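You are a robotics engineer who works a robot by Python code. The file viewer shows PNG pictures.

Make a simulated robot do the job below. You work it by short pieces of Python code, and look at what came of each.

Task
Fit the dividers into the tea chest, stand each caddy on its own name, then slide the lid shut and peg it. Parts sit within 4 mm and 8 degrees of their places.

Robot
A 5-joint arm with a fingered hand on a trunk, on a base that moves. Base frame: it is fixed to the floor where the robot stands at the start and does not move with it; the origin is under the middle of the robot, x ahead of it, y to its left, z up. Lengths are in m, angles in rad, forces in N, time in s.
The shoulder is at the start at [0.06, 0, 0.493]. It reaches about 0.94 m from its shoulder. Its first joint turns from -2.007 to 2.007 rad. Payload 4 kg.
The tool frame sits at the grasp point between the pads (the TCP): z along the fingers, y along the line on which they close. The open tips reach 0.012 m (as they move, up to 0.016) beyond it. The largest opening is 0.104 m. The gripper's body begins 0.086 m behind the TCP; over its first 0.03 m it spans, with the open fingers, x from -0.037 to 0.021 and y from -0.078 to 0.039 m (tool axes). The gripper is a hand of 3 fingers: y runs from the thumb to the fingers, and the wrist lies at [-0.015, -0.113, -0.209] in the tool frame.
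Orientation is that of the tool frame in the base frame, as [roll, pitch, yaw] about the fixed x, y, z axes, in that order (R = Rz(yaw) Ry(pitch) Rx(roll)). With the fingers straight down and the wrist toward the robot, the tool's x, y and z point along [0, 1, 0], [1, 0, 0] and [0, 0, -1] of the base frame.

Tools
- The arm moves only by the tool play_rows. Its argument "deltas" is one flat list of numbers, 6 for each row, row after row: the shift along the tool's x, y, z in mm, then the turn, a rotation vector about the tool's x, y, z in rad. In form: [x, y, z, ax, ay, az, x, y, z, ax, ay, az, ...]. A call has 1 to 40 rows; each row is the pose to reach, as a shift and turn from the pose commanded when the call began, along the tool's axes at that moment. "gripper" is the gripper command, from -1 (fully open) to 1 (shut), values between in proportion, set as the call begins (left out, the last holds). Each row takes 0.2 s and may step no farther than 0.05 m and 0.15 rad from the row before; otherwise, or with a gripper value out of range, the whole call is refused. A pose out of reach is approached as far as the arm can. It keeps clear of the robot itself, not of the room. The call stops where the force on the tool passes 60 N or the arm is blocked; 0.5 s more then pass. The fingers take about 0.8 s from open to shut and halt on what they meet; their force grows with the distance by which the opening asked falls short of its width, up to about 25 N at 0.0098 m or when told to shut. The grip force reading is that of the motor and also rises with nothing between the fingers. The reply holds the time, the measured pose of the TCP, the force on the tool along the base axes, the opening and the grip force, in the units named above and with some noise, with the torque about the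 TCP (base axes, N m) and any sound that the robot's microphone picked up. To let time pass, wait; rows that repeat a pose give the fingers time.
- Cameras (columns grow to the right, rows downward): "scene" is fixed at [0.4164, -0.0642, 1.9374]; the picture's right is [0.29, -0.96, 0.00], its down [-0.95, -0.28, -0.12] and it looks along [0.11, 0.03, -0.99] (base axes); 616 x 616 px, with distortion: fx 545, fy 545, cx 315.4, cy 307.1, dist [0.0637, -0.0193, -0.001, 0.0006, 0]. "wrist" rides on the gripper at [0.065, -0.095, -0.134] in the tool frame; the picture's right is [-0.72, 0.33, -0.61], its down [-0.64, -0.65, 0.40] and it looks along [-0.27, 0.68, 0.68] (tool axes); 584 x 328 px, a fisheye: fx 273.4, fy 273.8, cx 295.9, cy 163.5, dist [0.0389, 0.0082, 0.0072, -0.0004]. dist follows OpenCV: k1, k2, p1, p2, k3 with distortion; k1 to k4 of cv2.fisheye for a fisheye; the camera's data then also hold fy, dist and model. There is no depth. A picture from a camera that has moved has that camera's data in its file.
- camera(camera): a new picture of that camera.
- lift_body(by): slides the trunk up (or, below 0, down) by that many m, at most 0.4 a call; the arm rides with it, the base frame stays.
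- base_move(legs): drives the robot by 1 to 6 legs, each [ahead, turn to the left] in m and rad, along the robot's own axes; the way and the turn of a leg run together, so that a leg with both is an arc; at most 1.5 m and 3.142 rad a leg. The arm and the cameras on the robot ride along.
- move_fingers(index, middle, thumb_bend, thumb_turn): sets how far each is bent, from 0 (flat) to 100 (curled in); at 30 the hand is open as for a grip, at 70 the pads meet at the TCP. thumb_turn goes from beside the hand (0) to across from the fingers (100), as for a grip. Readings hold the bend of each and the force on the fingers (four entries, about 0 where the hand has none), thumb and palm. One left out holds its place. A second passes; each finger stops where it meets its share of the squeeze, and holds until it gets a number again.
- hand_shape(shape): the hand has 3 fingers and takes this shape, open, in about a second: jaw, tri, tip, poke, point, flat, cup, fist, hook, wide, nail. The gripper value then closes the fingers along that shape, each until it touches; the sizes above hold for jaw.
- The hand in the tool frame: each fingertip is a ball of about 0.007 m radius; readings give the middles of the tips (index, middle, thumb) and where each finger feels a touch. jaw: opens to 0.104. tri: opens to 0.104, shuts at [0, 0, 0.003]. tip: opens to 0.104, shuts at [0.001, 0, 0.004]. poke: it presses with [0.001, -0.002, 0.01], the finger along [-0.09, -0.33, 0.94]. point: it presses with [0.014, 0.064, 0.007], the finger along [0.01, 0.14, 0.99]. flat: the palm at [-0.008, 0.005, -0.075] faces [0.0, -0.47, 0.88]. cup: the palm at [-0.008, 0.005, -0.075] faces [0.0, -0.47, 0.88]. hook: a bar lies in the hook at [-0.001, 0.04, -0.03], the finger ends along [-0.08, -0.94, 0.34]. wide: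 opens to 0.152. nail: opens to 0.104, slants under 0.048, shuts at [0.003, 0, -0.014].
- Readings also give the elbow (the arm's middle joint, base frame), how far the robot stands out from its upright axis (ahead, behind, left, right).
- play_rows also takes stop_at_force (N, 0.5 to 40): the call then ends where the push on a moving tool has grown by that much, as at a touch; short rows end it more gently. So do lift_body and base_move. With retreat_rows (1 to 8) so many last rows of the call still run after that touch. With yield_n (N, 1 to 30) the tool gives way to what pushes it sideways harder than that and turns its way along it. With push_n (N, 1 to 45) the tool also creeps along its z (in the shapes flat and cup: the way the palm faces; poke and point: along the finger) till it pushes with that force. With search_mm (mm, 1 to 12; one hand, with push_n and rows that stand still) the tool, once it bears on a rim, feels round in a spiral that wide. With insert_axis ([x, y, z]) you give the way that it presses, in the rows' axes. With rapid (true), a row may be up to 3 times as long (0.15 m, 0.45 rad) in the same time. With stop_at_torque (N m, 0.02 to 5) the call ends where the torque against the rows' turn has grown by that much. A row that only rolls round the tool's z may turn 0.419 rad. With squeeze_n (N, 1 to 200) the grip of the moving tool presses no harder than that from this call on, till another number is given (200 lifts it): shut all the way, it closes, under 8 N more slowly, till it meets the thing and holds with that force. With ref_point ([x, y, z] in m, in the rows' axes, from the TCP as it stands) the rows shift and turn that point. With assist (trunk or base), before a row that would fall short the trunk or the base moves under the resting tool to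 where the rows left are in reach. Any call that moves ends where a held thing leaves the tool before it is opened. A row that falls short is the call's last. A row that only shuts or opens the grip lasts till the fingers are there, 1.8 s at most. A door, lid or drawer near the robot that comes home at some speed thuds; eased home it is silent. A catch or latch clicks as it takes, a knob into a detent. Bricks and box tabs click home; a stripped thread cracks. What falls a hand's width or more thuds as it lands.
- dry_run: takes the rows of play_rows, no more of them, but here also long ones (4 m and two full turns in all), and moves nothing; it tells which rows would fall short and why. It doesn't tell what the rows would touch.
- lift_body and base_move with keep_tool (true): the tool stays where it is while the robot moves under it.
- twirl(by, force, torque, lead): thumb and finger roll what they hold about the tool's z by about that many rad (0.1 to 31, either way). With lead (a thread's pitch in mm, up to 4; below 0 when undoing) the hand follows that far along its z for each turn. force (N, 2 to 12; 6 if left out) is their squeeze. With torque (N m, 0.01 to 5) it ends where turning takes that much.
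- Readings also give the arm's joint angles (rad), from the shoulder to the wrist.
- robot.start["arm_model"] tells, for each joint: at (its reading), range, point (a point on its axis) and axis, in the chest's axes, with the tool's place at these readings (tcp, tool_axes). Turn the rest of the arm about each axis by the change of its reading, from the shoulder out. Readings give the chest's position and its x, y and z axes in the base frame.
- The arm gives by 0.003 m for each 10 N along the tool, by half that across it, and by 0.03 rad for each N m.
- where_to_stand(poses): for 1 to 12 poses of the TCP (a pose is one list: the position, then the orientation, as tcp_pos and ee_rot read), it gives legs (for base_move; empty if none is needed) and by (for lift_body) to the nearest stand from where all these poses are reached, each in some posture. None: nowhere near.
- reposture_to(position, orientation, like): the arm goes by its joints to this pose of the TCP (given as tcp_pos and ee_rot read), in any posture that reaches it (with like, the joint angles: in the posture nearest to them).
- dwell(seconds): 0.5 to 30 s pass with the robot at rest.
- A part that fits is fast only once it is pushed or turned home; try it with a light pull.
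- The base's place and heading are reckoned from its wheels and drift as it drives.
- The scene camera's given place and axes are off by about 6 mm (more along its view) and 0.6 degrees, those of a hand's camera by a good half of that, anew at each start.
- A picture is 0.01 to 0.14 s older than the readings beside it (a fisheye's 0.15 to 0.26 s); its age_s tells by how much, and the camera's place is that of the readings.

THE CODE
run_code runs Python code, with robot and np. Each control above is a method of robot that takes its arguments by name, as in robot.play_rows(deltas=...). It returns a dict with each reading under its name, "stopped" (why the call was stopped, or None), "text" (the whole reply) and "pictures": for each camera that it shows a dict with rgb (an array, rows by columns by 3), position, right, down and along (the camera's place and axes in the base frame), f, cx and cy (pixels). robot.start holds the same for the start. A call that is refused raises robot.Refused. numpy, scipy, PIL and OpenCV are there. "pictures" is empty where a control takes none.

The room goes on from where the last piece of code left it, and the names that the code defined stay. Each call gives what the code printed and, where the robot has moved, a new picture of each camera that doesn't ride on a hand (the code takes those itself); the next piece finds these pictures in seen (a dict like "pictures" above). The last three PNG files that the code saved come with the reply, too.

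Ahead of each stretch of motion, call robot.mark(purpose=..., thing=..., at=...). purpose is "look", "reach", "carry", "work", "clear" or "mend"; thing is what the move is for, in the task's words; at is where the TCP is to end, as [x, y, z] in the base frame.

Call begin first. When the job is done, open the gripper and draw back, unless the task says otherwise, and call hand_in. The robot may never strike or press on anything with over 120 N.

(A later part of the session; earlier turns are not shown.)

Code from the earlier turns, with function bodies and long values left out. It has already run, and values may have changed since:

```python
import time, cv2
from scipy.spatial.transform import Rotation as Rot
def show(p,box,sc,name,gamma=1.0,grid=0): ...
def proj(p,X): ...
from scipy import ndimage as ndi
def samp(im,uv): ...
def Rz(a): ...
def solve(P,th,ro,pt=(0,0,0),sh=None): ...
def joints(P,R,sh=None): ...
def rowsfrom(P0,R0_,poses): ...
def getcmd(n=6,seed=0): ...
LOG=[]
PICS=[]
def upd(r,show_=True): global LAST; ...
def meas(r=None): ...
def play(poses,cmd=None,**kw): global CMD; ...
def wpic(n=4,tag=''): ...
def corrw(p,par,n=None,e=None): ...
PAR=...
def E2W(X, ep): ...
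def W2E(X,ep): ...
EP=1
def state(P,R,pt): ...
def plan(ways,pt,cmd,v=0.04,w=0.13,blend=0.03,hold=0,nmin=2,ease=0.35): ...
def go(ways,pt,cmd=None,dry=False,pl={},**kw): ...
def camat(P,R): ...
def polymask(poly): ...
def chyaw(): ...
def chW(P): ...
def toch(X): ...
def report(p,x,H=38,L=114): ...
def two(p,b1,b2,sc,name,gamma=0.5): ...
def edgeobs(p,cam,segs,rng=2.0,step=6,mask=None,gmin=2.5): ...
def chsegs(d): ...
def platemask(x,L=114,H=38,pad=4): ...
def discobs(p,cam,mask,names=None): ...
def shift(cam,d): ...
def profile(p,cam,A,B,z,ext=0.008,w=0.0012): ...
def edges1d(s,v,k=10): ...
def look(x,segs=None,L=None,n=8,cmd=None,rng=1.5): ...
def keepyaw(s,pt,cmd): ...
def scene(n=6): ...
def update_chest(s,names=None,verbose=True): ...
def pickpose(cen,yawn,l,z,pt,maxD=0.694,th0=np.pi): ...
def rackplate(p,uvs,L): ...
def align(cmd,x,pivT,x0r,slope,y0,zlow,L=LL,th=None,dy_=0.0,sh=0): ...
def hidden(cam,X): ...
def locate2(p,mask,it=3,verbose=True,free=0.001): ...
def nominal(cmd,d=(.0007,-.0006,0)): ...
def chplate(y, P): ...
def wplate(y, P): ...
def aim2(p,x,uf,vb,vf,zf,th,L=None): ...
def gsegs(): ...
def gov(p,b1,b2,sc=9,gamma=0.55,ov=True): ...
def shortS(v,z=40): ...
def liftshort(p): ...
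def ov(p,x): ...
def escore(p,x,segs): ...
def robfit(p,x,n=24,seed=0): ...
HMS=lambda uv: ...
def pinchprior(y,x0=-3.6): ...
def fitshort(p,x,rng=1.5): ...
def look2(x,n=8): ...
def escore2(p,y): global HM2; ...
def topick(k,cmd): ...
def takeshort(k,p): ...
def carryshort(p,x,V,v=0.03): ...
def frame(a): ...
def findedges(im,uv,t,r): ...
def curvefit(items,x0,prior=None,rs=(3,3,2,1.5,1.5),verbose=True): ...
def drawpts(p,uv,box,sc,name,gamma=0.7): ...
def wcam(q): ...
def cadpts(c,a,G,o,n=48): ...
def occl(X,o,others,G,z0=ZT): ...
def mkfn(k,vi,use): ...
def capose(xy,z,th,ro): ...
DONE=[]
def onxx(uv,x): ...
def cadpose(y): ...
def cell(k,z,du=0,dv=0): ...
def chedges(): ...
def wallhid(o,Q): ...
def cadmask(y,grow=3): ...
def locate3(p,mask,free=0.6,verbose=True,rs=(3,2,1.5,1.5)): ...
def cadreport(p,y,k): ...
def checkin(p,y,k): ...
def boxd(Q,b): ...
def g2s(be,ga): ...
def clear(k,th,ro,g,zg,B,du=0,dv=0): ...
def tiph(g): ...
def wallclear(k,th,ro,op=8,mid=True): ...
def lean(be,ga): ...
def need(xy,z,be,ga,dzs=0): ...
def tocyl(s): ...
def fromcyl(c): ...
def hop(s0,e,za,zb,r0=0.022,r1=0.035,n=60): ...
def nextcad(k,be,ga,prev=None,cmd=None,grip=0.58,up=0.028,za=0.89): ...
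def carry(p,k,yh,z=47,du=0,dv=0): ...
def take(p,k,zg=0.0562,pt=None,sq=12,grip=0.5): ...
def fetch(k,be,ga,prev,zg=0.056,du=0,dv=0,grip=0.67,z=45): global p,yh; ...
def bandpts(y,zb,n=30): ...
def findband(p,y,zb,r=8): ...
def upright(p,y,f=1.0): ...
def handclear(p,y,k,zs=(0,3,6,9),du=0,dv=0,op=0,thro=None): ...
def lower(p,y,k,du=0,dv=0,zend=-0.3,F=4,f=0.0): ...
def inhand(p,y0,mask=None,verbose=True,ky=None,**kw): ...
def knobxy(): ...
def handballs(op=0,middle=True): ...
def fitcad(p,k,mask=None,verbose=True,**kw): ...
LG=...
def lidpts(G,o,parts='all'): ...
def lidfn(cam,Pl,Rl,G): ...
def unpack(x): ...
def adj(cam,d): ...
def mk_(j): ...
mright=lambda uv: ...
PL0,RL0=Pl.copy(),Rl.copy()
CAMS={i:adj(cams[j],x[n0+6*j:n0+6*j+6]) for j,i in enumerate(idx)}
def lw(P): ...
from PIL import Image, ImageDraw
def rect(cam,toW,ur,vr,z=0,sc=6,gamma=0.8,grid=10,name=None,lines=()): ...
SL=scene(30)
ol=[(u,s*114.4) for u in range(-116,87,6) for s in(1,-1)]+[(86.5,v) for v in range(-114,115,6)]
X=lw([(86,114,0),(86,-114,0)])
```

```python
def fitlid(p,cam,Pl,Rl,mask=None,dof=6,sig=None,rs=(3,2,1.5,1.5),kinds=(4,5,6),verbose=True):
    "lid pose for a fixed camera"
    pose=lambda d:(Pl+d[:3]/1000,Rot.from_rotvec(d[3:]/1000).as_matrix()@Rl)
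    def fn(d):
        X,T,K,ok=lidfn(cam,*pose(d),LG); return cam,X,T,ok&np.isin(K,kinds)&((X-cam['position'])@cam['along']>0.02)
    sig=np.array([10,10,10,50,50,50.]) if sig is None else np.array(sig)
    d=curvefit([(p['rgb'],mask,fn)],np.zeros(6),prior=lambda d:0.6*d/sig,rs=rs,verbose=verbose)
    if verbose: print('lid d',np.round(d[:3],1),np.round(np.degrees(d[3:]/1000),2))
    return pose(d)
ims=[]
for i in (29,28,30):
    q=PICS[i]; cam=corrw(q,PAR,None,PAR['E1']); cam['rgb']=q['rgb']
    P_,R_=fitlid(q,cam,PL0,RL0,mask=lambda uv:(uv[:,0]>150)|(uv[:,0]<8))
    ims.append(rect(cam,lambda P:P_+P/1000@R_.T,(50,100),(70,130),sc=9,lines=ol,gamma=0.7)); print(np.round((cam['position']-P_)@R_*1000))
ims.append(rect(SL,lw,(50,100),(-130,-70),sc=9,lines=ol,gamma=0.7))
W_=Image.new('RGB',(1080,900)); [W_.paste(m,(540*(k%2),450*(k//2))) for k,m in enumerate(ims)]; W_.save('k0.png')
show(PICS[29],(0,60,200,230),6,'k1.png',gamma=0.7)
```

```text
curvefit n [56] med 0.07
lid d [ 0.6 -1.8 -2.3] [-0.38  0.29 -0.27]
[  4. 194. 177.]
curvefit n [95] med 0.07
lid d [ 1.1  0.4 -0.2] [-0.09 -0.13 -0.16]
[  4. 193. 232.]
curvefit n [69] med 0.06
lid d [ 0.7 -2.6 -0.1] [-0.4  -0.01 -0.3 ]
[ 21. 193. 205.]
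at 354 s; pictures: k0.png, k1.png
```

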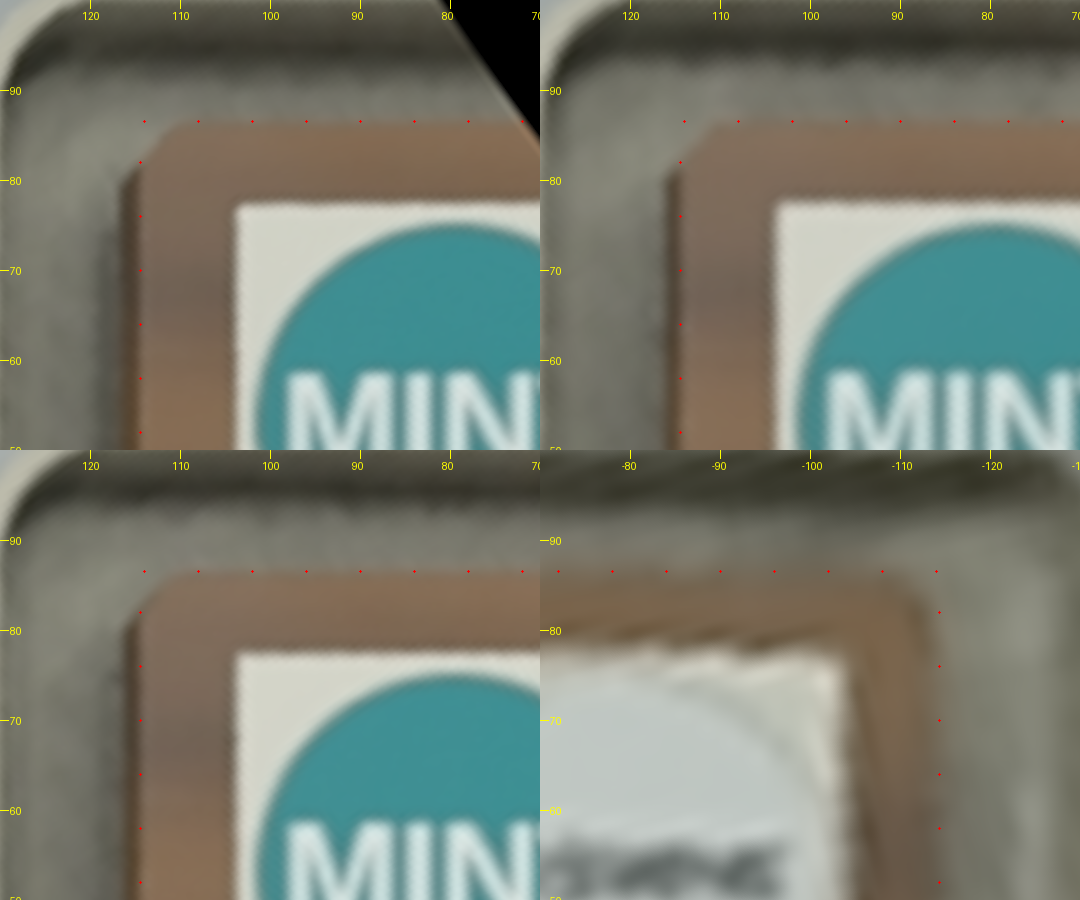

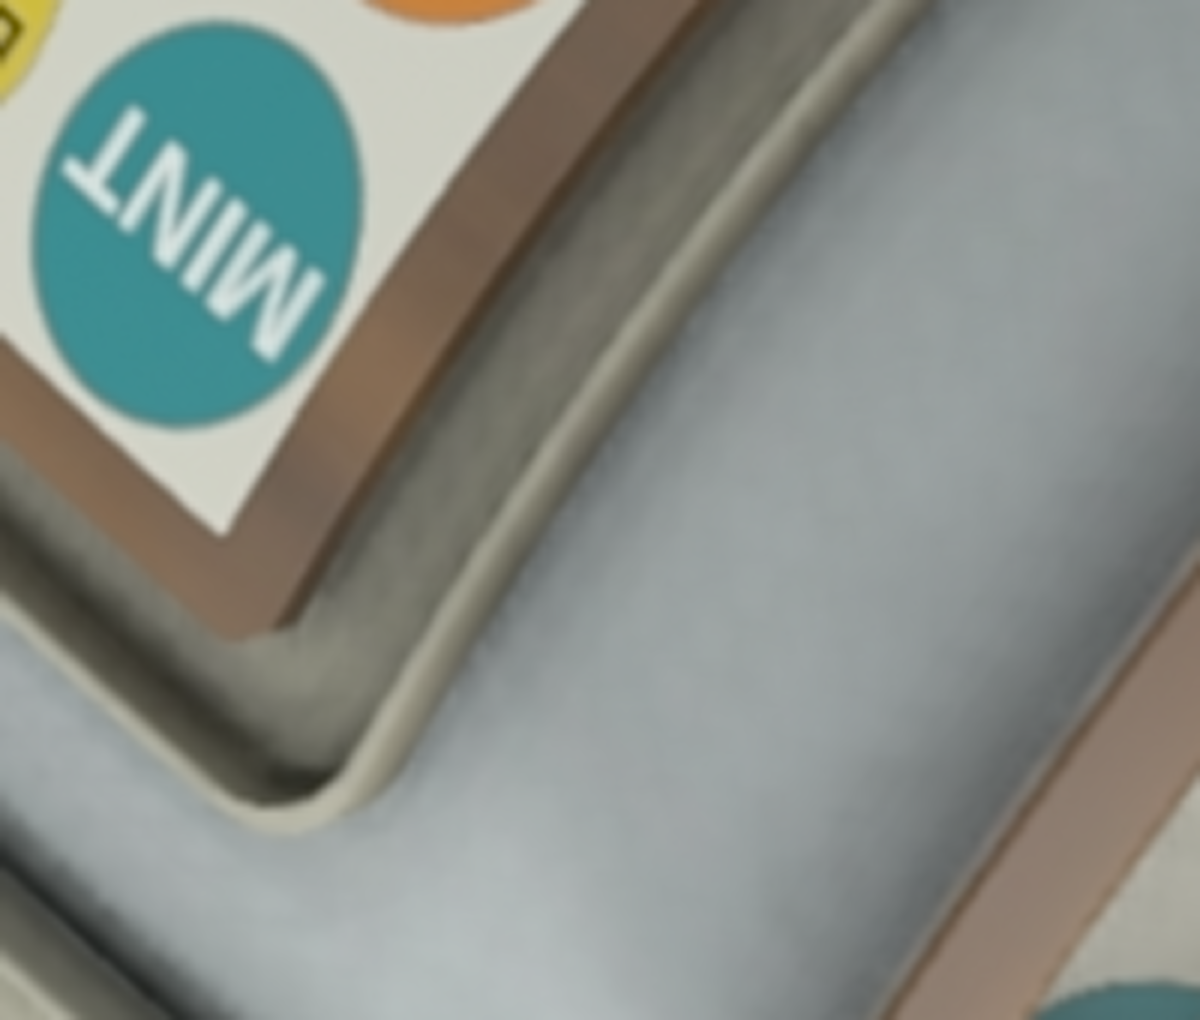

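```python
LG['th']=5.
KN=lw([(LG['uk'],LG['vk'],0)])[0]; print('knob',KN)
PT1=np.array([-0.0015,0.0003,0.0035])
def lidhand(P,R,Pl,Rl,B):
    "hand balls (tool mm) in lid coords"
    return np.c_[((P+B[:,:3]/1000@R.T)-Pl)@Rl*1000,B[:,3]]
for be,ga in((22,-12),(26,-12),(24,-14),(28,-14)):
    th,ro,g=lean(be,ga); P,R,az=solve(W2E(KN+[0,0,0.0195],EP),th,ro,PT1); j=joints(P,R)
    tips=np.array([[6,17,4,7],[-11,17,4,7],[0,-18,3,7.]]); t=lidhand(E2W(P,EP),R,PL0,RL0,tips); t[:,:2]-=[LG['uk'],LG['vk']]
    print(be,ga,'th',round(np.degrees(th),1),'ro',round(np.degrees(ro),1),'h',round(np.degrees(np.arctan2(R[1,1],R[0,1])),1),'D',round(j['D'],3),np.round(t[:,:3],1).tolist(),np.round(np.hypot(t[:,0],t[:,1]),1))
print('COM dir',np.degrees(np.arctan2(*(lw([(-15,0,0)])[0]-KN)[1::-1])))
th,ro,g=lean(24,-12); cmd=CMD; s0=state(*cmd,PT1); e=np.r_[W2E(KN+[0,0,0.0195+0.036],EP),th,ro]
W=hop(s0,e,0.892,0.885); poses=plan(W,PT1,cmd,v=0.045,blend=0.0005,hold=2); print(len(poses),robot.dry_run(deltas=rowsfrom(*cmd,poses))['text'][:200])
print(np.round([q[0] for q in poses],3))
```

```text
knob [0.9426 0.1436 0.779 ]
22 -12 th 147.2 ro 43.7 h -26.2 D 0.649 [[-2.3, -18.1, 18.6], [-15.3, -9.2, 12.3], [9.9, 14.8, 24.0]] [18.3 17.8 17.8]
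26 -12 th 144.5 ro 49.1 h -30.0 D 0.637 [[-3.7, -17.9, 19.2], [-15.5, -8.3, 11.8], [10.8, 14.1, 24.0]] [18.3 17.6 17.8]
24 -14 th 147.2 ro 48.7 h -30.1 D 0.647 [[-3.6, -17.9, 18.4], [-15.5, -8.0, 11.5], [10.8, 14.0, 24.6]] [18.3 17.5 17.6]
28 -14 th 144.4 ro 53.7 h -33.4 D 0.634 [[-4.9, -17.6, 19.0], [-15.7, -7.2, 11.0], [11.5, 13.4, 24.5]] [18.3 17.3 17.7]
COM dir 124.82005187503191
19 every row is in reach
fingertips at the last pose, as now bent (base frame): [[0.953, 0.14, 0.833], [0.935, 0.111, 0.888], [0.931, 0.15, 0.839]]
[[0.647 0.299 0.845]
 [0.647 0.299 0.865]
 [0.653 0.298 0.887]
 [0.674 0.293 0.894]
 [0.698 0.287 0.894]
 [0.725 0.278 0.894]
 [0.753 0.267 0.893]
 [0.782 0.254 0.893]
 [0.811 0.239 0.892]
 [0.838 0.223 0.891]
 [0.865 0.206 0.891]
 [0.888 0.189 0.89 ]
 [0.909 0.171 0.888]
 [0.926 0.156 0.882]
 [0.939 0.146 0.87 ]
 [0.943 0.142 0.852]
 [0.943 0.142 0.838]
 [0.943 0.142 0.838]
 [0.943 0.142 0.838]]
at 354 s; pictures: scene
```

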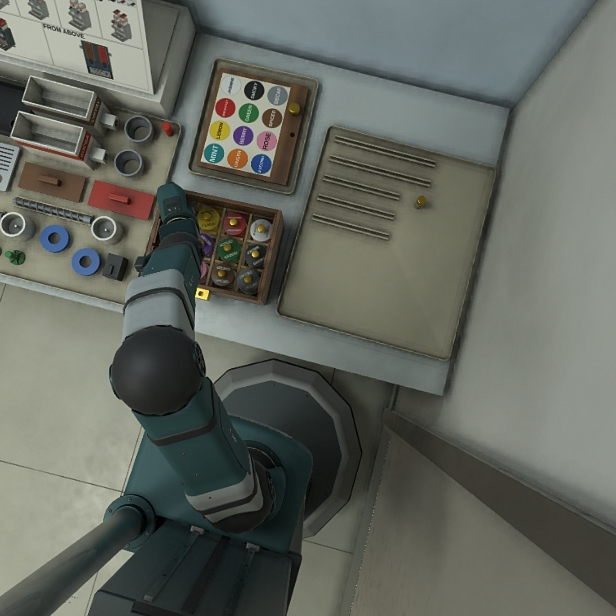

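```python
th1,ro1,g=lean(25,-10); cmd=CMD; s0=state(*cmd,PT1); e=np.r_[W2E(KN+[0,0,0.019+0.036],EP),th1,ro1]
W=hop(s0,e,0.892,0.885)
robot.mark(purpose='clear',thing='mint caddy',at=[float(v) for v in cmd[0]+[0,0,0.055]])
r=play([cmd],cmd,gripper=0.65); DONE.append('mint')
robot.mark(purpose='reach',thing='lid',at=[float(v) for v in solve(e[:3]-[0,0,0.036],th1,ro1,PT1)[0]])
r=go(W,PT1,cmd=cmd,pl=dict(v=0.045,blend=0.0005,hold=0))
r=upd(robot.hand_shape(shape='jaw')); MID=True
p=wpic(8); p['cmd']=CMD; cam=camat(E2W(CMD[0],EP),CMD[1])
X,T,K,ok=lidfn(cam,PL0,RL0,LG); drawpts(p,proj(cam,X[ok]),(0,0,584,328),2.6,'w1.png')
```

```text
stop: None | t 354.9 tcp [0.6486, 0.2988, 0.8327] [3.002, 0.0, 2.123] F [0.6, 0.5, 0.4] T [0.01, 0.02, -0.02] w 0.0155 gf 0.0
   bend [64.0, 100.0, 63.0, 100.0] ff [0.3, 0.1, 0.0, 0.0, 0.1, 0.0] tips [[0.0012, 0.0135, 0.0044], [-0.0077, -0.0019, -0.0581], [-0.0004, -0.0157, 0.0028]] q [-0.552, 0.52, 0.0, 2.124, 0.0, -0.288, -0.002] chest [0.1322, 0.0009, 1.0408]
    {'mean force': [0.16, 0.07, -0.24], "joints allow a turn about the tool's z of": [0.0, 0.0]}
stop: None | t 358.6 tcp [0.9441, 0.1426, 0.8364] [-2.961, -0.435, 1.013] F [0.2, 0.3, -0.7] T [0.02, 0.04, -0.01] w 0.0187 gf 0.2
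   bend [62.0, 93.0, 62.0, 100.0] ff [0.0, 0.1, 0.0, 0.0, 0.1, 0.1] tips [[0.0014, 0.0162, 0.0046], [-0.0091, -0.0036, -0.0482], [-0.0001, -0.0176, 0.0026]] q [-0.14, 1.04, 0.0, 1.056, 0.0, 0.419, 0.801] chest [0.1321, 0.0008, 1.0408]
    {"joints allow a turn about the tool's z of": [0.0, 0.0]}
stop: None | t 359.5 tcp [0.9444, 0.1424, 0.8366] [-2.961, -0.435, 1.013] F [0.5, 0.4, 0.0] T [-0.02, 0.03, -0.02] w 0.0957 gf 0.1
   bend [31.0, 35.0, 33.0, 98.0] ff [0.1, 0.0, 0.0, 0.0, 0.0, 0.0] tips [[0.0061, 0.0584, 0.0037], [-0.0106, 0.0521, 0.0044], [0.001, -0.0577, 0.0022]] q [-0.14, 1.04, 0.0, 1.056, 0.0, 0.419, 0.801] chest [0.1322, 0.0008, 1.0408]
at 360 s; pictures: scene, w1.png
```

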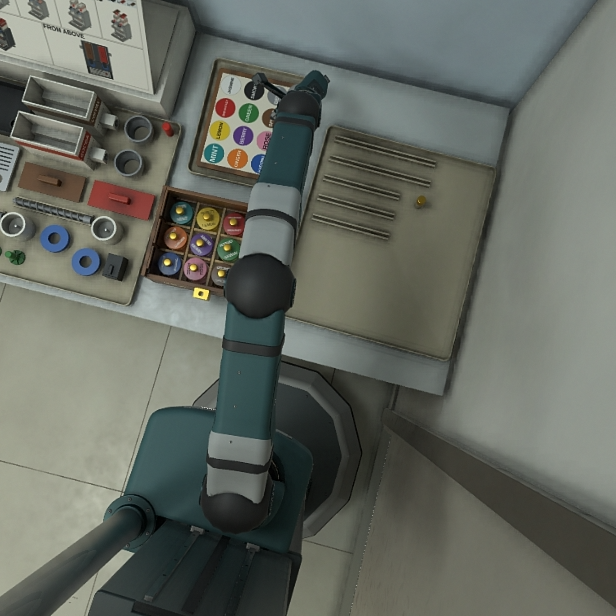

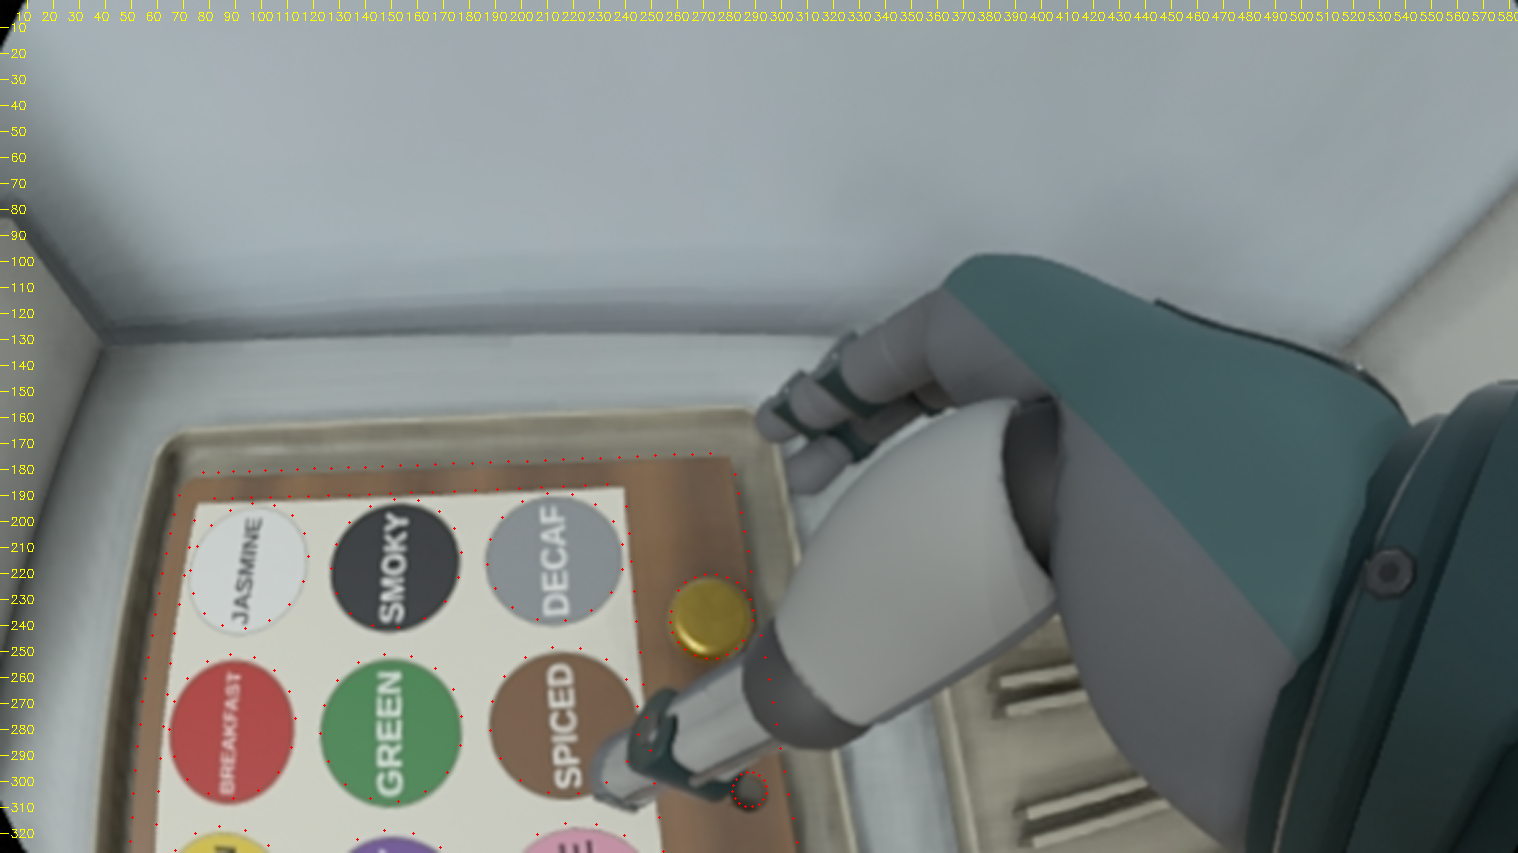

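```python
PL1=p
HW=polymask([(222,312),(222,280),(240,258),(282,244),(294,205),(285,150),(360,90),(584,90),(584,328),(300,328),(296,292),(270,315)])
P_,R_=fitlid(p,cam,PL0,RL0,mask=HW,kinds=(0,1,3,4,5,6,7,8))
kn=P_+R_@np.array([LG['uk'],LG['vk'],0])/1000; print('knob now',np.round(kn*1000,1),'was',np.round(KN*1000,1))
X,T,K,ok=lidfn(cam,P_,R_,LG); uv=proj(cam,X[ok]); drawpts(p,uv[~HW(uv)],(150,160,330,328),6,'w1.png')
print(meas()[0],CMD[0])
```

```text
curvefit n [207] med 0.15
lid d [-1.7  0.2 -0.4] [-0.   -0.37  0.19]
knob now [941.3 144.  778.9] was [942.6 143.6 779. ]
[0.9444 0.1424 0.8366] [0.9427 0.1424 0.8378]
at 360 s; pictures: w1.png
```

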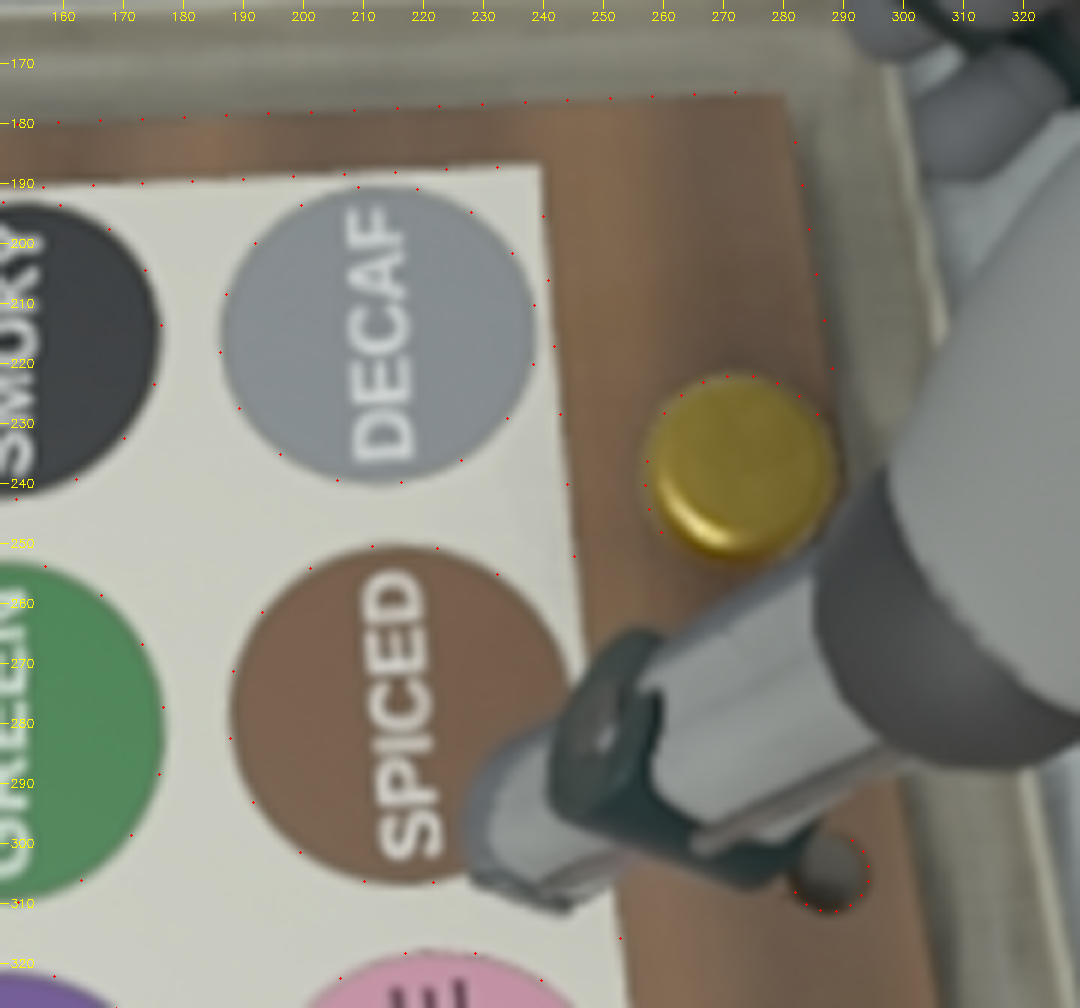

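```python
g1=np.r_[W2E(kn,EP)+[0,0,0.0188],th1,ro1]
r=go([g1+[0,0,0.016,0,0],g1],PT1,cmd=CMD,pl=dict(v=0.012,blend=0.005,hold=0),gripper=0.27)
r=play([CMD],CMD,gripper=1,squeeze_n=200)
p=wpic(6); p['cmd']=CMD; cam=camat(E2W(CMD[0],EP),CMD[1])
X,T,K,ok=lidfn(cam,P_,R_,LG); drawpts(p,proj(cam,X[ok]),(0,100,400,328),3.6,'w1.png')
```

```text
stop: None | t 361.0 tcp [0.9414, 0.1426, 0.8003] [-2.961, -0.435, 1.015] F [-0.3, 0.4, 0.0] T [0.0, -0.01, 0.03] w 0.0369 gf 0.0
   bend [56.0, 56.0, 57.0, 100.0] ff [0.0, 0.0, 0.0, 0.0, 0.0, 0.0] tips [[0.0062, 0.0249, 0.0041], [-0.0117, 0.0249, 0.0044], [-0.0003, -0.0233, 0.0037]] q [-0.141, 1.093, 0.0, 1.063, 0.0, 0.36, 0.803] chest [0.1323, 0.0008, 1.0408]
    {"joints allow a turn about the tool's z of": [0.0, 0.0]}
stop: None | t 362.5 tcp [0.9416, 0.1422, 0.8005] [-2.961, -0.435, 1.015] F [0.2, 0.5, -0.4] T [0.0, -0.03, -0.03] w 0.0175 gf 17.8
   bend [66.0, 64.0, 62.0, 100.0] ff [8.8, 4.9, 0.1, 0.1, 13.0, 0.0] tips [[0.0061, 0.0129, 0.0038], [-0.0111, 0.0148, 0.0029], [0.0005, -0.0159, 0.0019]] q [-0.14, 1.093, 0.0, 1.063, 0.0, 0.358, 0.803] chest [0.1323, 0.0009, 1.0408]
    {'mean force': [0.02, -0.05, 0.26], 'touch': [[0.0028, 0.0082, 0.0047], [-0.0087, 0.0114, 0.0032], [-0.0012, -0.0103, 0.0021]], "joints allow a turn about the tool's z of": [0.0, 0.0]}
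at 362 s; pictures: scene, w1.png
```

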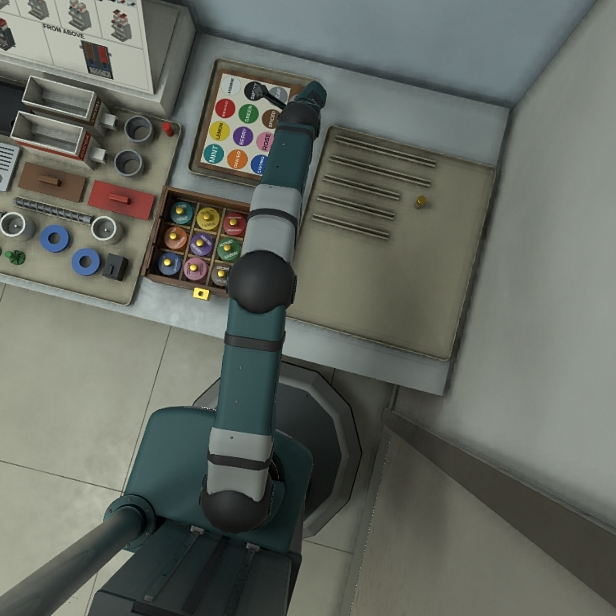

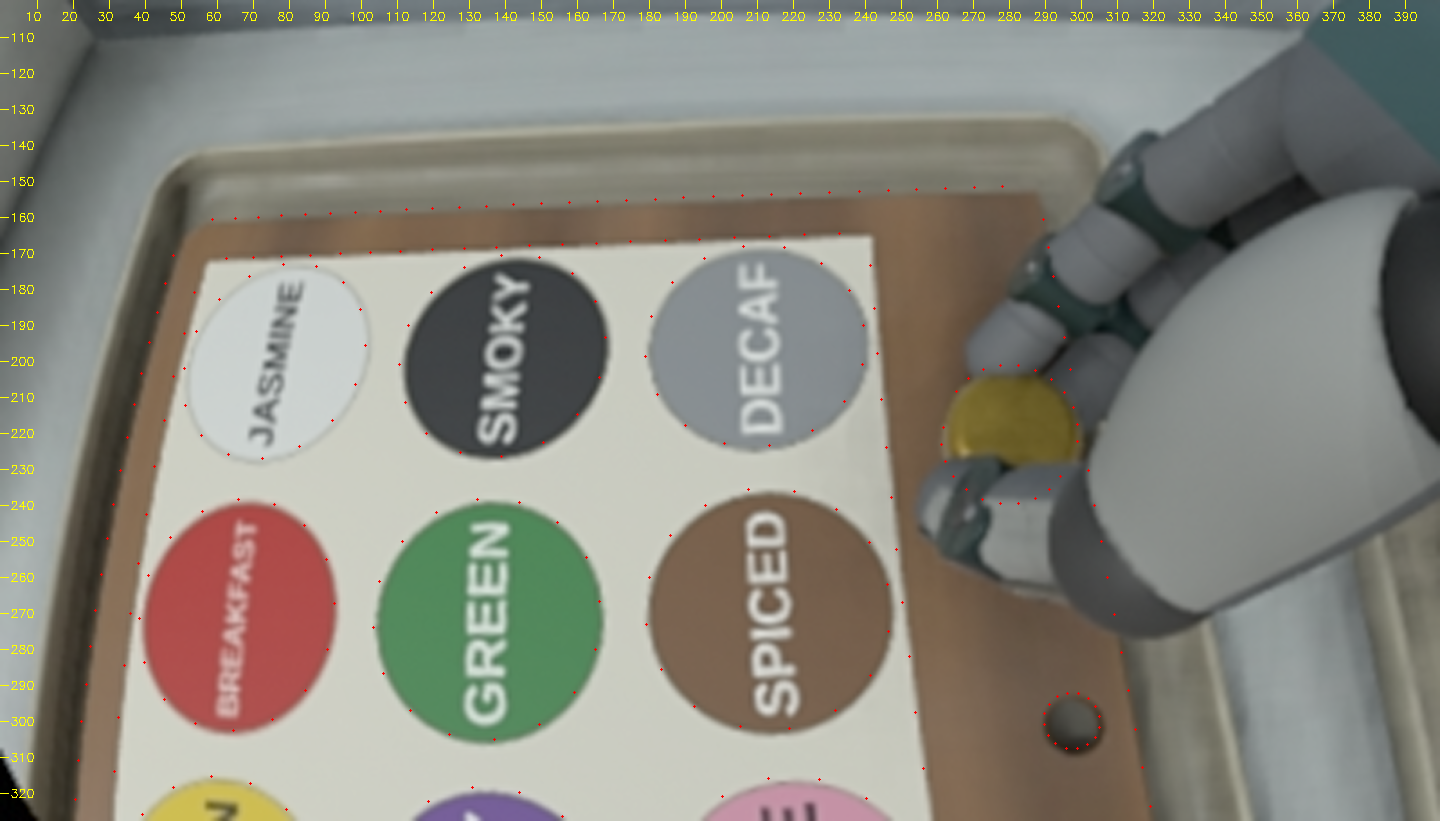

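```python
HK=polymask([(250,235),(262,190),(284,160),(318,130),(360,90),(584,90),(584,328),(335,328),(312,282),(285,272),(255,258)])
def lidin(p,Pt,Rt,mask=HK,kinds=(0,1,3,4,5,6),rs=(3,2,1.5,1.5),search=False,verbose=True):
    "lid pose in the tool frame"
    cam=camat(np.zeros(3),np.eye(3)); kp=np.array([LG['uk'],LG['vk'],18])/1000
    if search:
        im=p['rgb']; X0,T0,K0,ok0=lidpts(LG,(cam['position']-Pt)@Rt*1000); sel=ok0&np.isin(K0,(5,6)); X0=X0[sel]/1000-kp; T0=T0[sel]; c=Pt+Rt@kp; ims=ndi.gaussian_filter(im.astype(float),(1,1,0))
        def sc(d):
            R=Rt@Rot.from_rotvec(np.radians(d)).as_matrix(); X=c+X0@R.T; uv=proj(cam,X); t=proj(cam,X+0.0003*T0@R.T)-uv; t/=np.linalg.norm(t,axis=1,keepdims=True); nr=np.c_[-t[:,1],t[:,0]]*1.5
            ok=~mask(uv)&(uv[:,0]>3)&(uv[:,1]>3)&(uv[:,1]<324); return np.minimum(np.linalg.norm(samp(ims,uv+nr)-samp(ims,uv-nr),axis=1)[ok],30).sum()
        A=np.arange(-search,search+.1,search/6); d=max(((a,b,c_) for a in A for b in A for c_ in np.arange(-search/2,search/2+.1,search/6)),key=sc); print('search',np.round(d,1))
        Rt=Rt@Rot.from_rotvec(np.radians(d)).as_matrix(); Pt=c-Rt@kp
    return fitlid(p,cam,Pt,Rt,mask=mask,kinds=kinds,rs=rs,sig=[5,5,5,100,100,100],verbose=verbose)
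def lidrep(LT,pose=None):
    P,R=pose or CMD; Pl=E2W(P+R@LT[0],EP); Rl=R@LT[1]; c=Pl+np.array([[LG['uk'],LG['vk'],0],[86,114,0],[86,-114,0],[-116,114,0],[-116,-114,0]])/1000@Rl.T
    print('knob',np.round(c[0],4),'yaw',round(np.degrees(np.arctan2(Rl[1,0],Rl[0,0])),2),'back up',round(np.degrees(Rl[2,0]),2),'left up',round(np.degrees(Rl[2,1]),2),'corners z (BL,BR,FL,FR)',np.round(c[1:,2]*1000,1),'knob in tool',np.round(LT[0]*1000+LT[1]@[LG['uk'],LG['vk'],18],1)); return Pl,Rl
def lidshow(p,LT,box=(0,60,400,328),sc=3.4,name='w1.png',mask=HK):
    cam=camat(np.zeros(3),np.eye(3)); X,T,K,ok=lidfn(cam,*LT,LG); uv=proj(cam,X[ok&((X-cam['position'])@cam['along']>0.02)]); drawpts(p,uv[~mask(uv)],box,sc,name)
Pc,Rc=CMD; LT=lidin(p,Rc.T@(W2E(P_,EP)-Pc),Rc.T@R_); lidrep(LT); LT0=LT
robot.mark(purpose='carry',thing='lid',at=[0.695,0.10,0.88])
r=go([g1+[0,0,0.032,0,0]],PT1,cmd=CMD,pl=dict(v=0.008,hold=2))
p=wpic(6); p['cmd']=CMD; LT=lidin(p,*LT,search=9); lidrep(LT); lidshow(p,LT)
```

```text
curvefit n [212] med 0.16
lid d [-0.7 -0.2  0.1] [-0.12 -0.03  0.21]
knob [0.9403 0.1434 0.7786] yaw 93.88 back up -0.09 left up -0.35 corners z (BL,BR,FL,FR) [777.3 778.7 777.7 779.1] knob in tool [-2.9 -0.2  4.1]
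stop: stopped in row 8: the held thing left the tool; the commanded pose is now the measured one | t 364.5 tcp [0.9413, 0.1426, 0.8339] [-2.961, -0.435, 1.015] F [-0.5, -0.1, -0.2] T [-0.01, -0.01, -0.02] w 0.0 gf 5.0
   bend [70.0, 70.0, 70.0, 100.0] ff [0.0, 0.1, 0.0, 0.0, 0.0, 0.0] tips [[0.006, 0.0057, 0.0036], [-0.0108, 0.0043, 0.0043], [0.0002, -0.0071, 0.0036]] q [-0.14, 1.035, 0.0, 1.075, 0.0, 0.403, 0.801] chest [0.1323, 0.0008, 1.0408]
    {'mean force': [0.73, 0.27, -0.2], "joints allow a turn about the tool's z of": [0.0, 0.0], 'stopped in row 8': 'the held thing left the tool; the commanded pose is now the measured one'}
search [4.5 9.  4.5]
curvefit n [119] med 0.4
lid d [-2.2  2.2  4.9] [ 0.42  3.53 -1.13]
knob [0.9412 0.1401 0.8023] yaw 99.05 back up -6.01 left up 2.25 corners z (BL,BR,FL,FR) [789.4 780.4 810.6 801.6] knob in tool [-6.9  3.  11.2]
at 365 s; pictures: scene, w1.png
```

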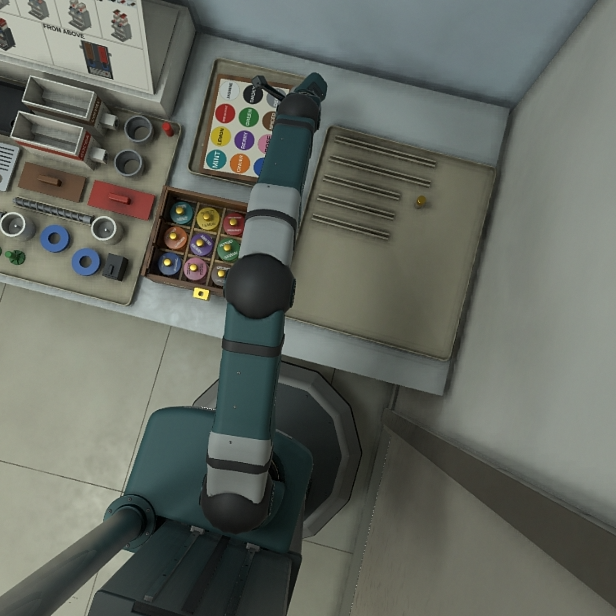

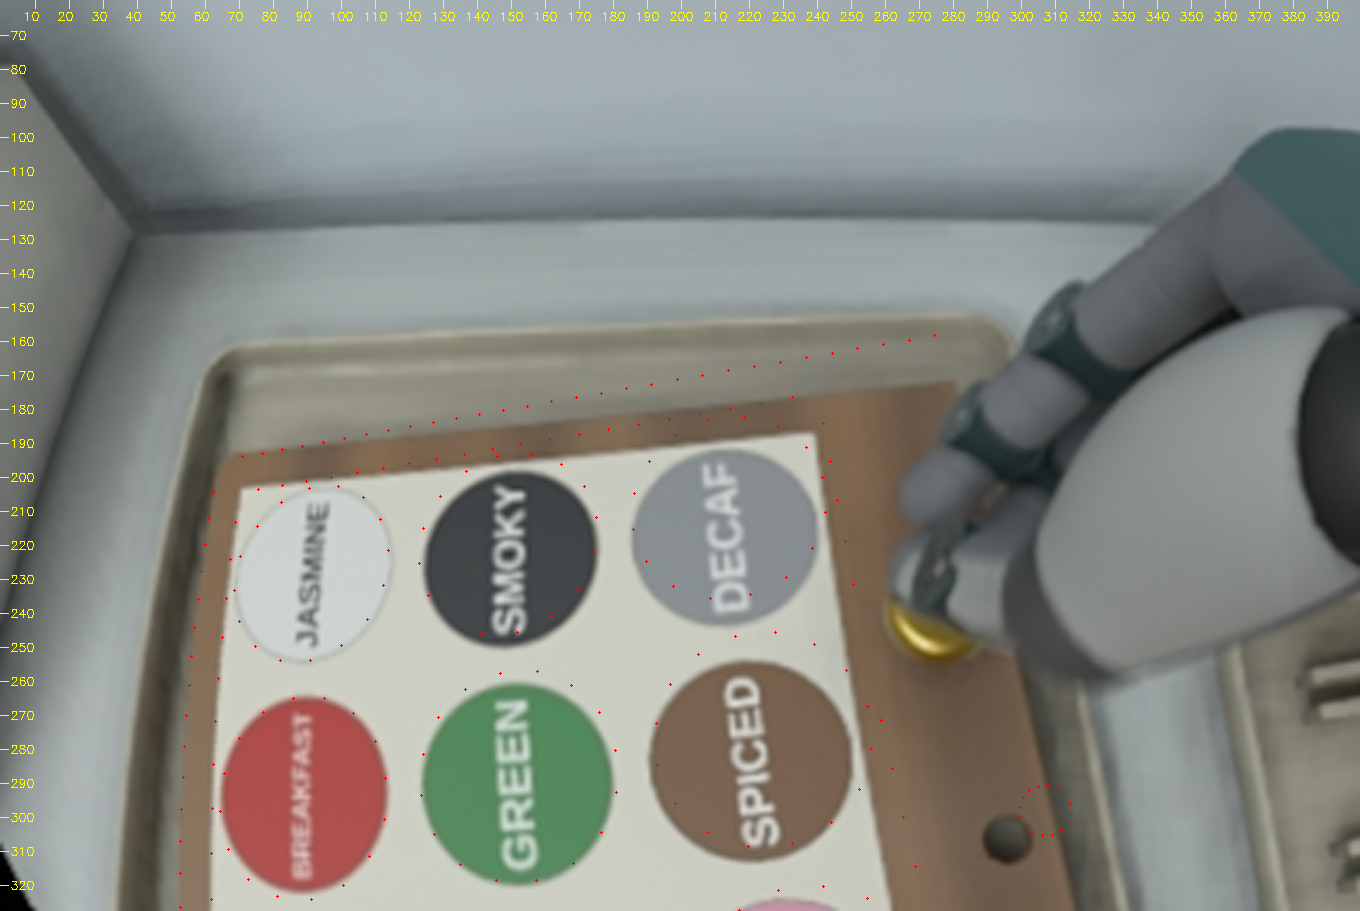

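```python
CMD=getcmd()[:2]; p['cmd']=CMD; cam=camat(E2W(CMD[0],EP),CMD[1])
Rg=Rz(np.radians(3))@RL0; Pg=kn-Rg@np.array([LG['uk'],LG['vk'],0])/1000
P_,R_=fitlid(p,cam,Pg,Rg,mask=HK,kinds=(0,1,3,4,5,6),rs=(5,3,2,1.5,1.5))
kn=P_+R_@np.array([LG['uk'],LG['vk'],0])/1000; print('knob',np.round(kn*1000,1),'yaw',np.degrees(np.arctan2(R_[1,0],R_[0,0])),np.degrees(R_[2,:2]))
X,T,K,ok=lidfn(cam,P_,R_,LG); uv=proj(cam,X[ok]); drawpts(p,uv[~HK(uv)],(0,100,400,328),3.6,'w1.png'); PL2=p
s=scene(10); show(s,(190,45,335,205),6,'s1.png')
print(LOG[-1]['text'])
# knob size from the two close pictures
for q,LTq in ((PL1,None),):
    cam1=camat(E2W(q['cmd'][0],EP),q['cmd'][1]); Pq,Rq=fitlid(q,cam1,PL0,RL0,mask=HW,kinds=(0,1,3,4,5,6),verbose=False); cam1['rgb']=q['rgb']
    print(np.round((cam1['position']-Pq)@Rq*1000)); rect(cam1,lambda P:Pq+P/1000@Rq.T,(-120,-76),(-72,-28),z=22.7,sc=18,grid=2,name='k0.png',lines=[(LG['uk']+r*np.cos(a),LG['vk']+r*np.sin(a)) for r in (11,12) for a in np.linspace(0,6.28,40)])
```

```text
curvefit n [199] med 0.14
lid d [-4.  -2.5  2. ] [-1.66 -0.61 -0.19]
knob [937.  141.3 784.2] yaw 96.73094440583479 [-1.7199 -0.4058]
clock: 364.5
tcp_pos: [0.9413, 0.1426, 0.8339]
ee_rot: [-2.961, -0.435, 1.015]
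wrist_force: [-0.5, -0.1, -0.2]
mean force: [0.73, 0.27, -0.2]
torque: [-0.01, -0.01, -0.02]
grip_width: 0.0
finger_force: 5.0
shape: jaw
bend: [70.0, 70.0, 70.0, 100.0]
finger forces: [0.0, 0.1, 0.0, 0.0, 0.0, 0.0]
fingertips: [[0.006, 0.0057, 0.0036], [-0.0108, 0.0043, 0.0043], [0.0002, -0.0071, 0.0036]]
joint angles: [-0.14, 1.035, 0.0, 1.075, 0.0, 0.403, 0.801]
elbow: [0.5003, 0.0449, 1.185]
joints allow a turn about the tool's z of: [0.0, 0.0]
trunk travel left (down, up): [-0.555, 0.435]
robot x, y, heading: [0.1301, 0.0016, 0.001]
stands out: [0.846, 0.286, 0.326, 0.326]
chest position: [0.1323, 0.0008, 1.0408]
chest axes: [[1.0, 0.0002, -0.0001], [-0.0002, 1.0, -0.0001], [0.0001, 0.0001, 1.0]]
stopped in row 8: the held thing left the tool; the commanded pose is now the measured one
[-67.   5. 218.]
at 368 s; pictures: scene, w1.png, s1.png, k0.png
```

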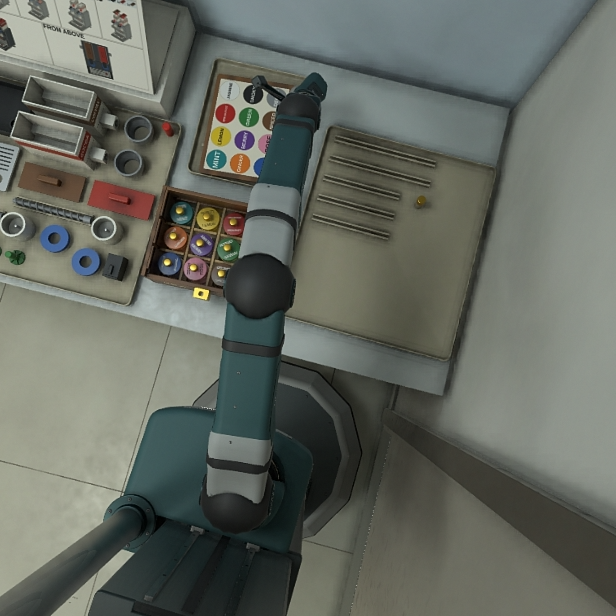

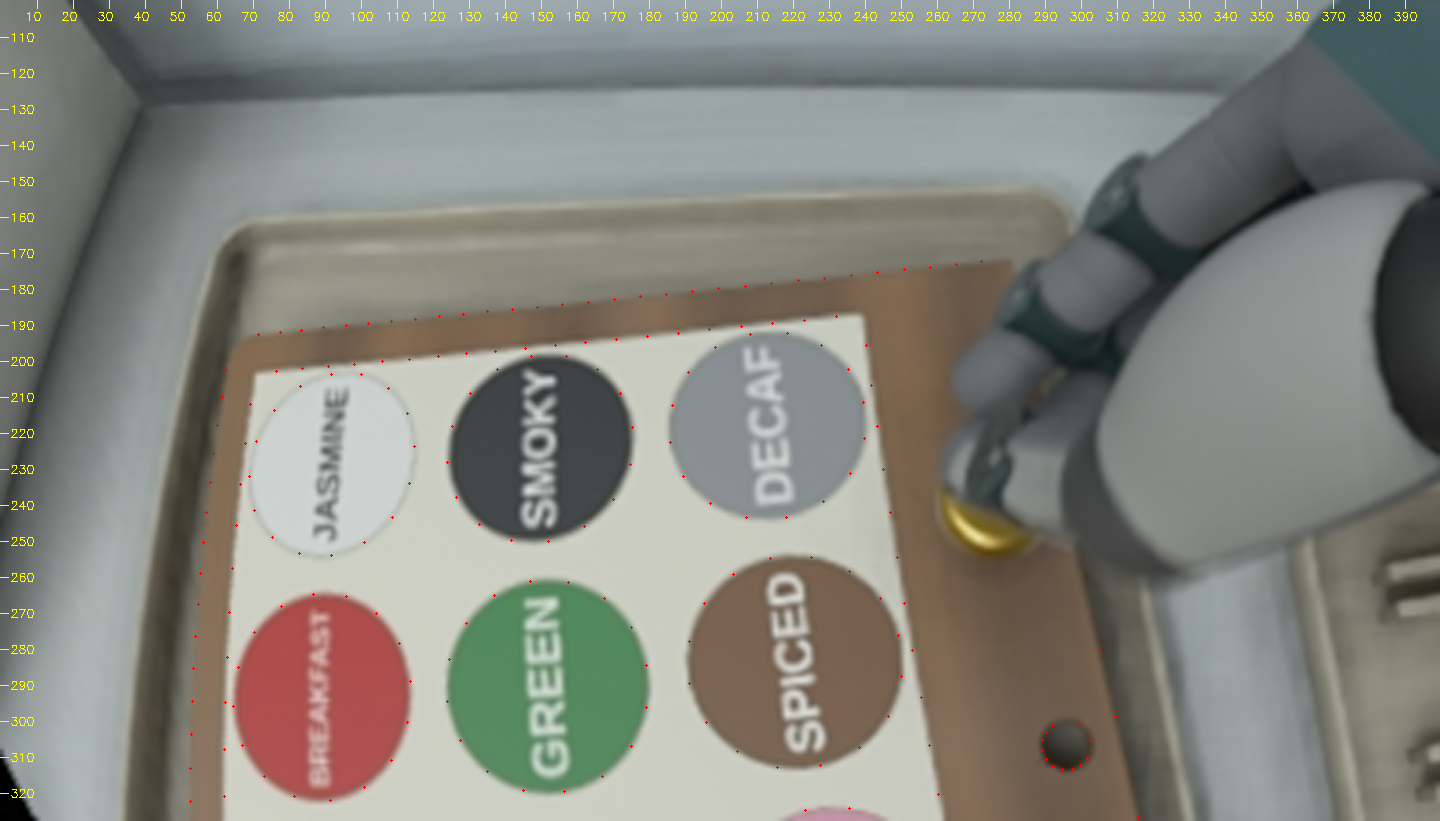

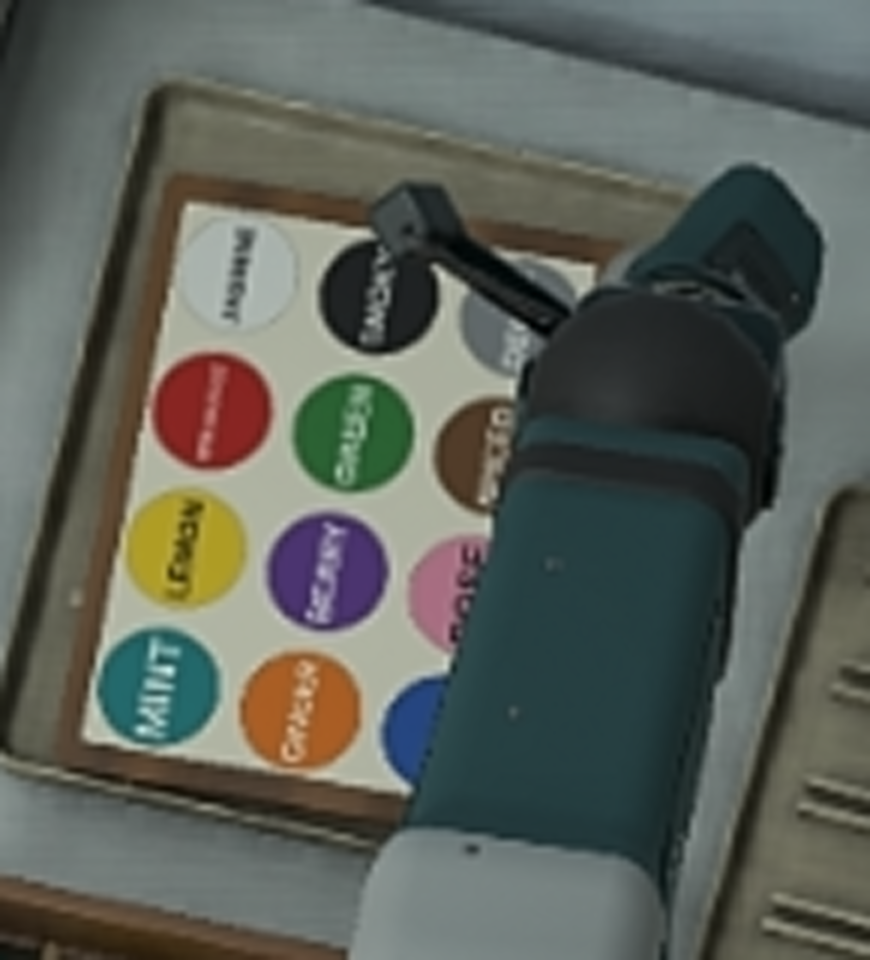

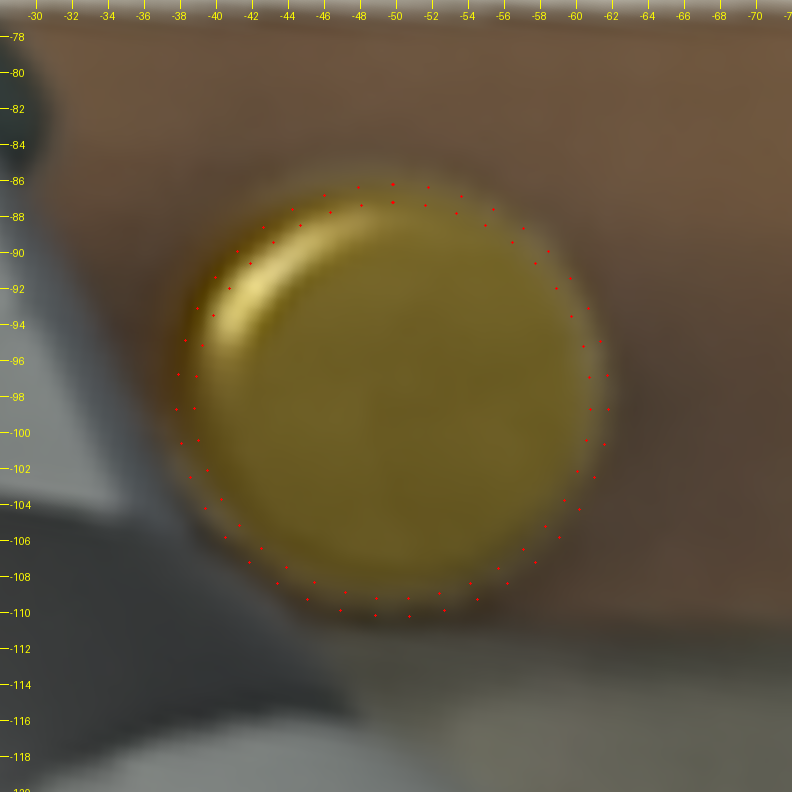

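```python
p=wpic(8); p['cmd']=CMD
P_,R_=fitlid(p,cam,P_-[0,0,0.002],Rz(np.radians(96.7)),mask=HK,kinds=(0,1,3,4,5,6),rs=(5,3,2,1.5,1.5))
kn=P_+R_@np.array([LG['uk'],LG['vk'],0])/1000; print('knob',np.round(kn*1000,1),'yaw',np.degrees(np.arctan2(R_[1,0],R_[0,0])),np.degrees(R_[2,:2]))
X,T,K,ok=lidfn(cam,P_,R_,LG); uv=proj(cam,X[ok]); drawpts(p,uv[~HK(uv)],(0,100,400,328),3.6,'w1.png'); PL2=p
s=scene(10)
rect(s,lambda P:P/1000+[0,0,0.765],(400,1080),(-360,400),sc=1.7,grid=50,name='s1.png')
```

```text
curvefit n [197] med 0.14
lid d [ 0.1 -0.6  2.1] [-1.63 -0.59  0.06]
knob [937.1 140.7 784.2] yaw 96.75770644982714 [-1.6878 -0.3973]
at 372 s; pictures: w1.png, s1.png
```

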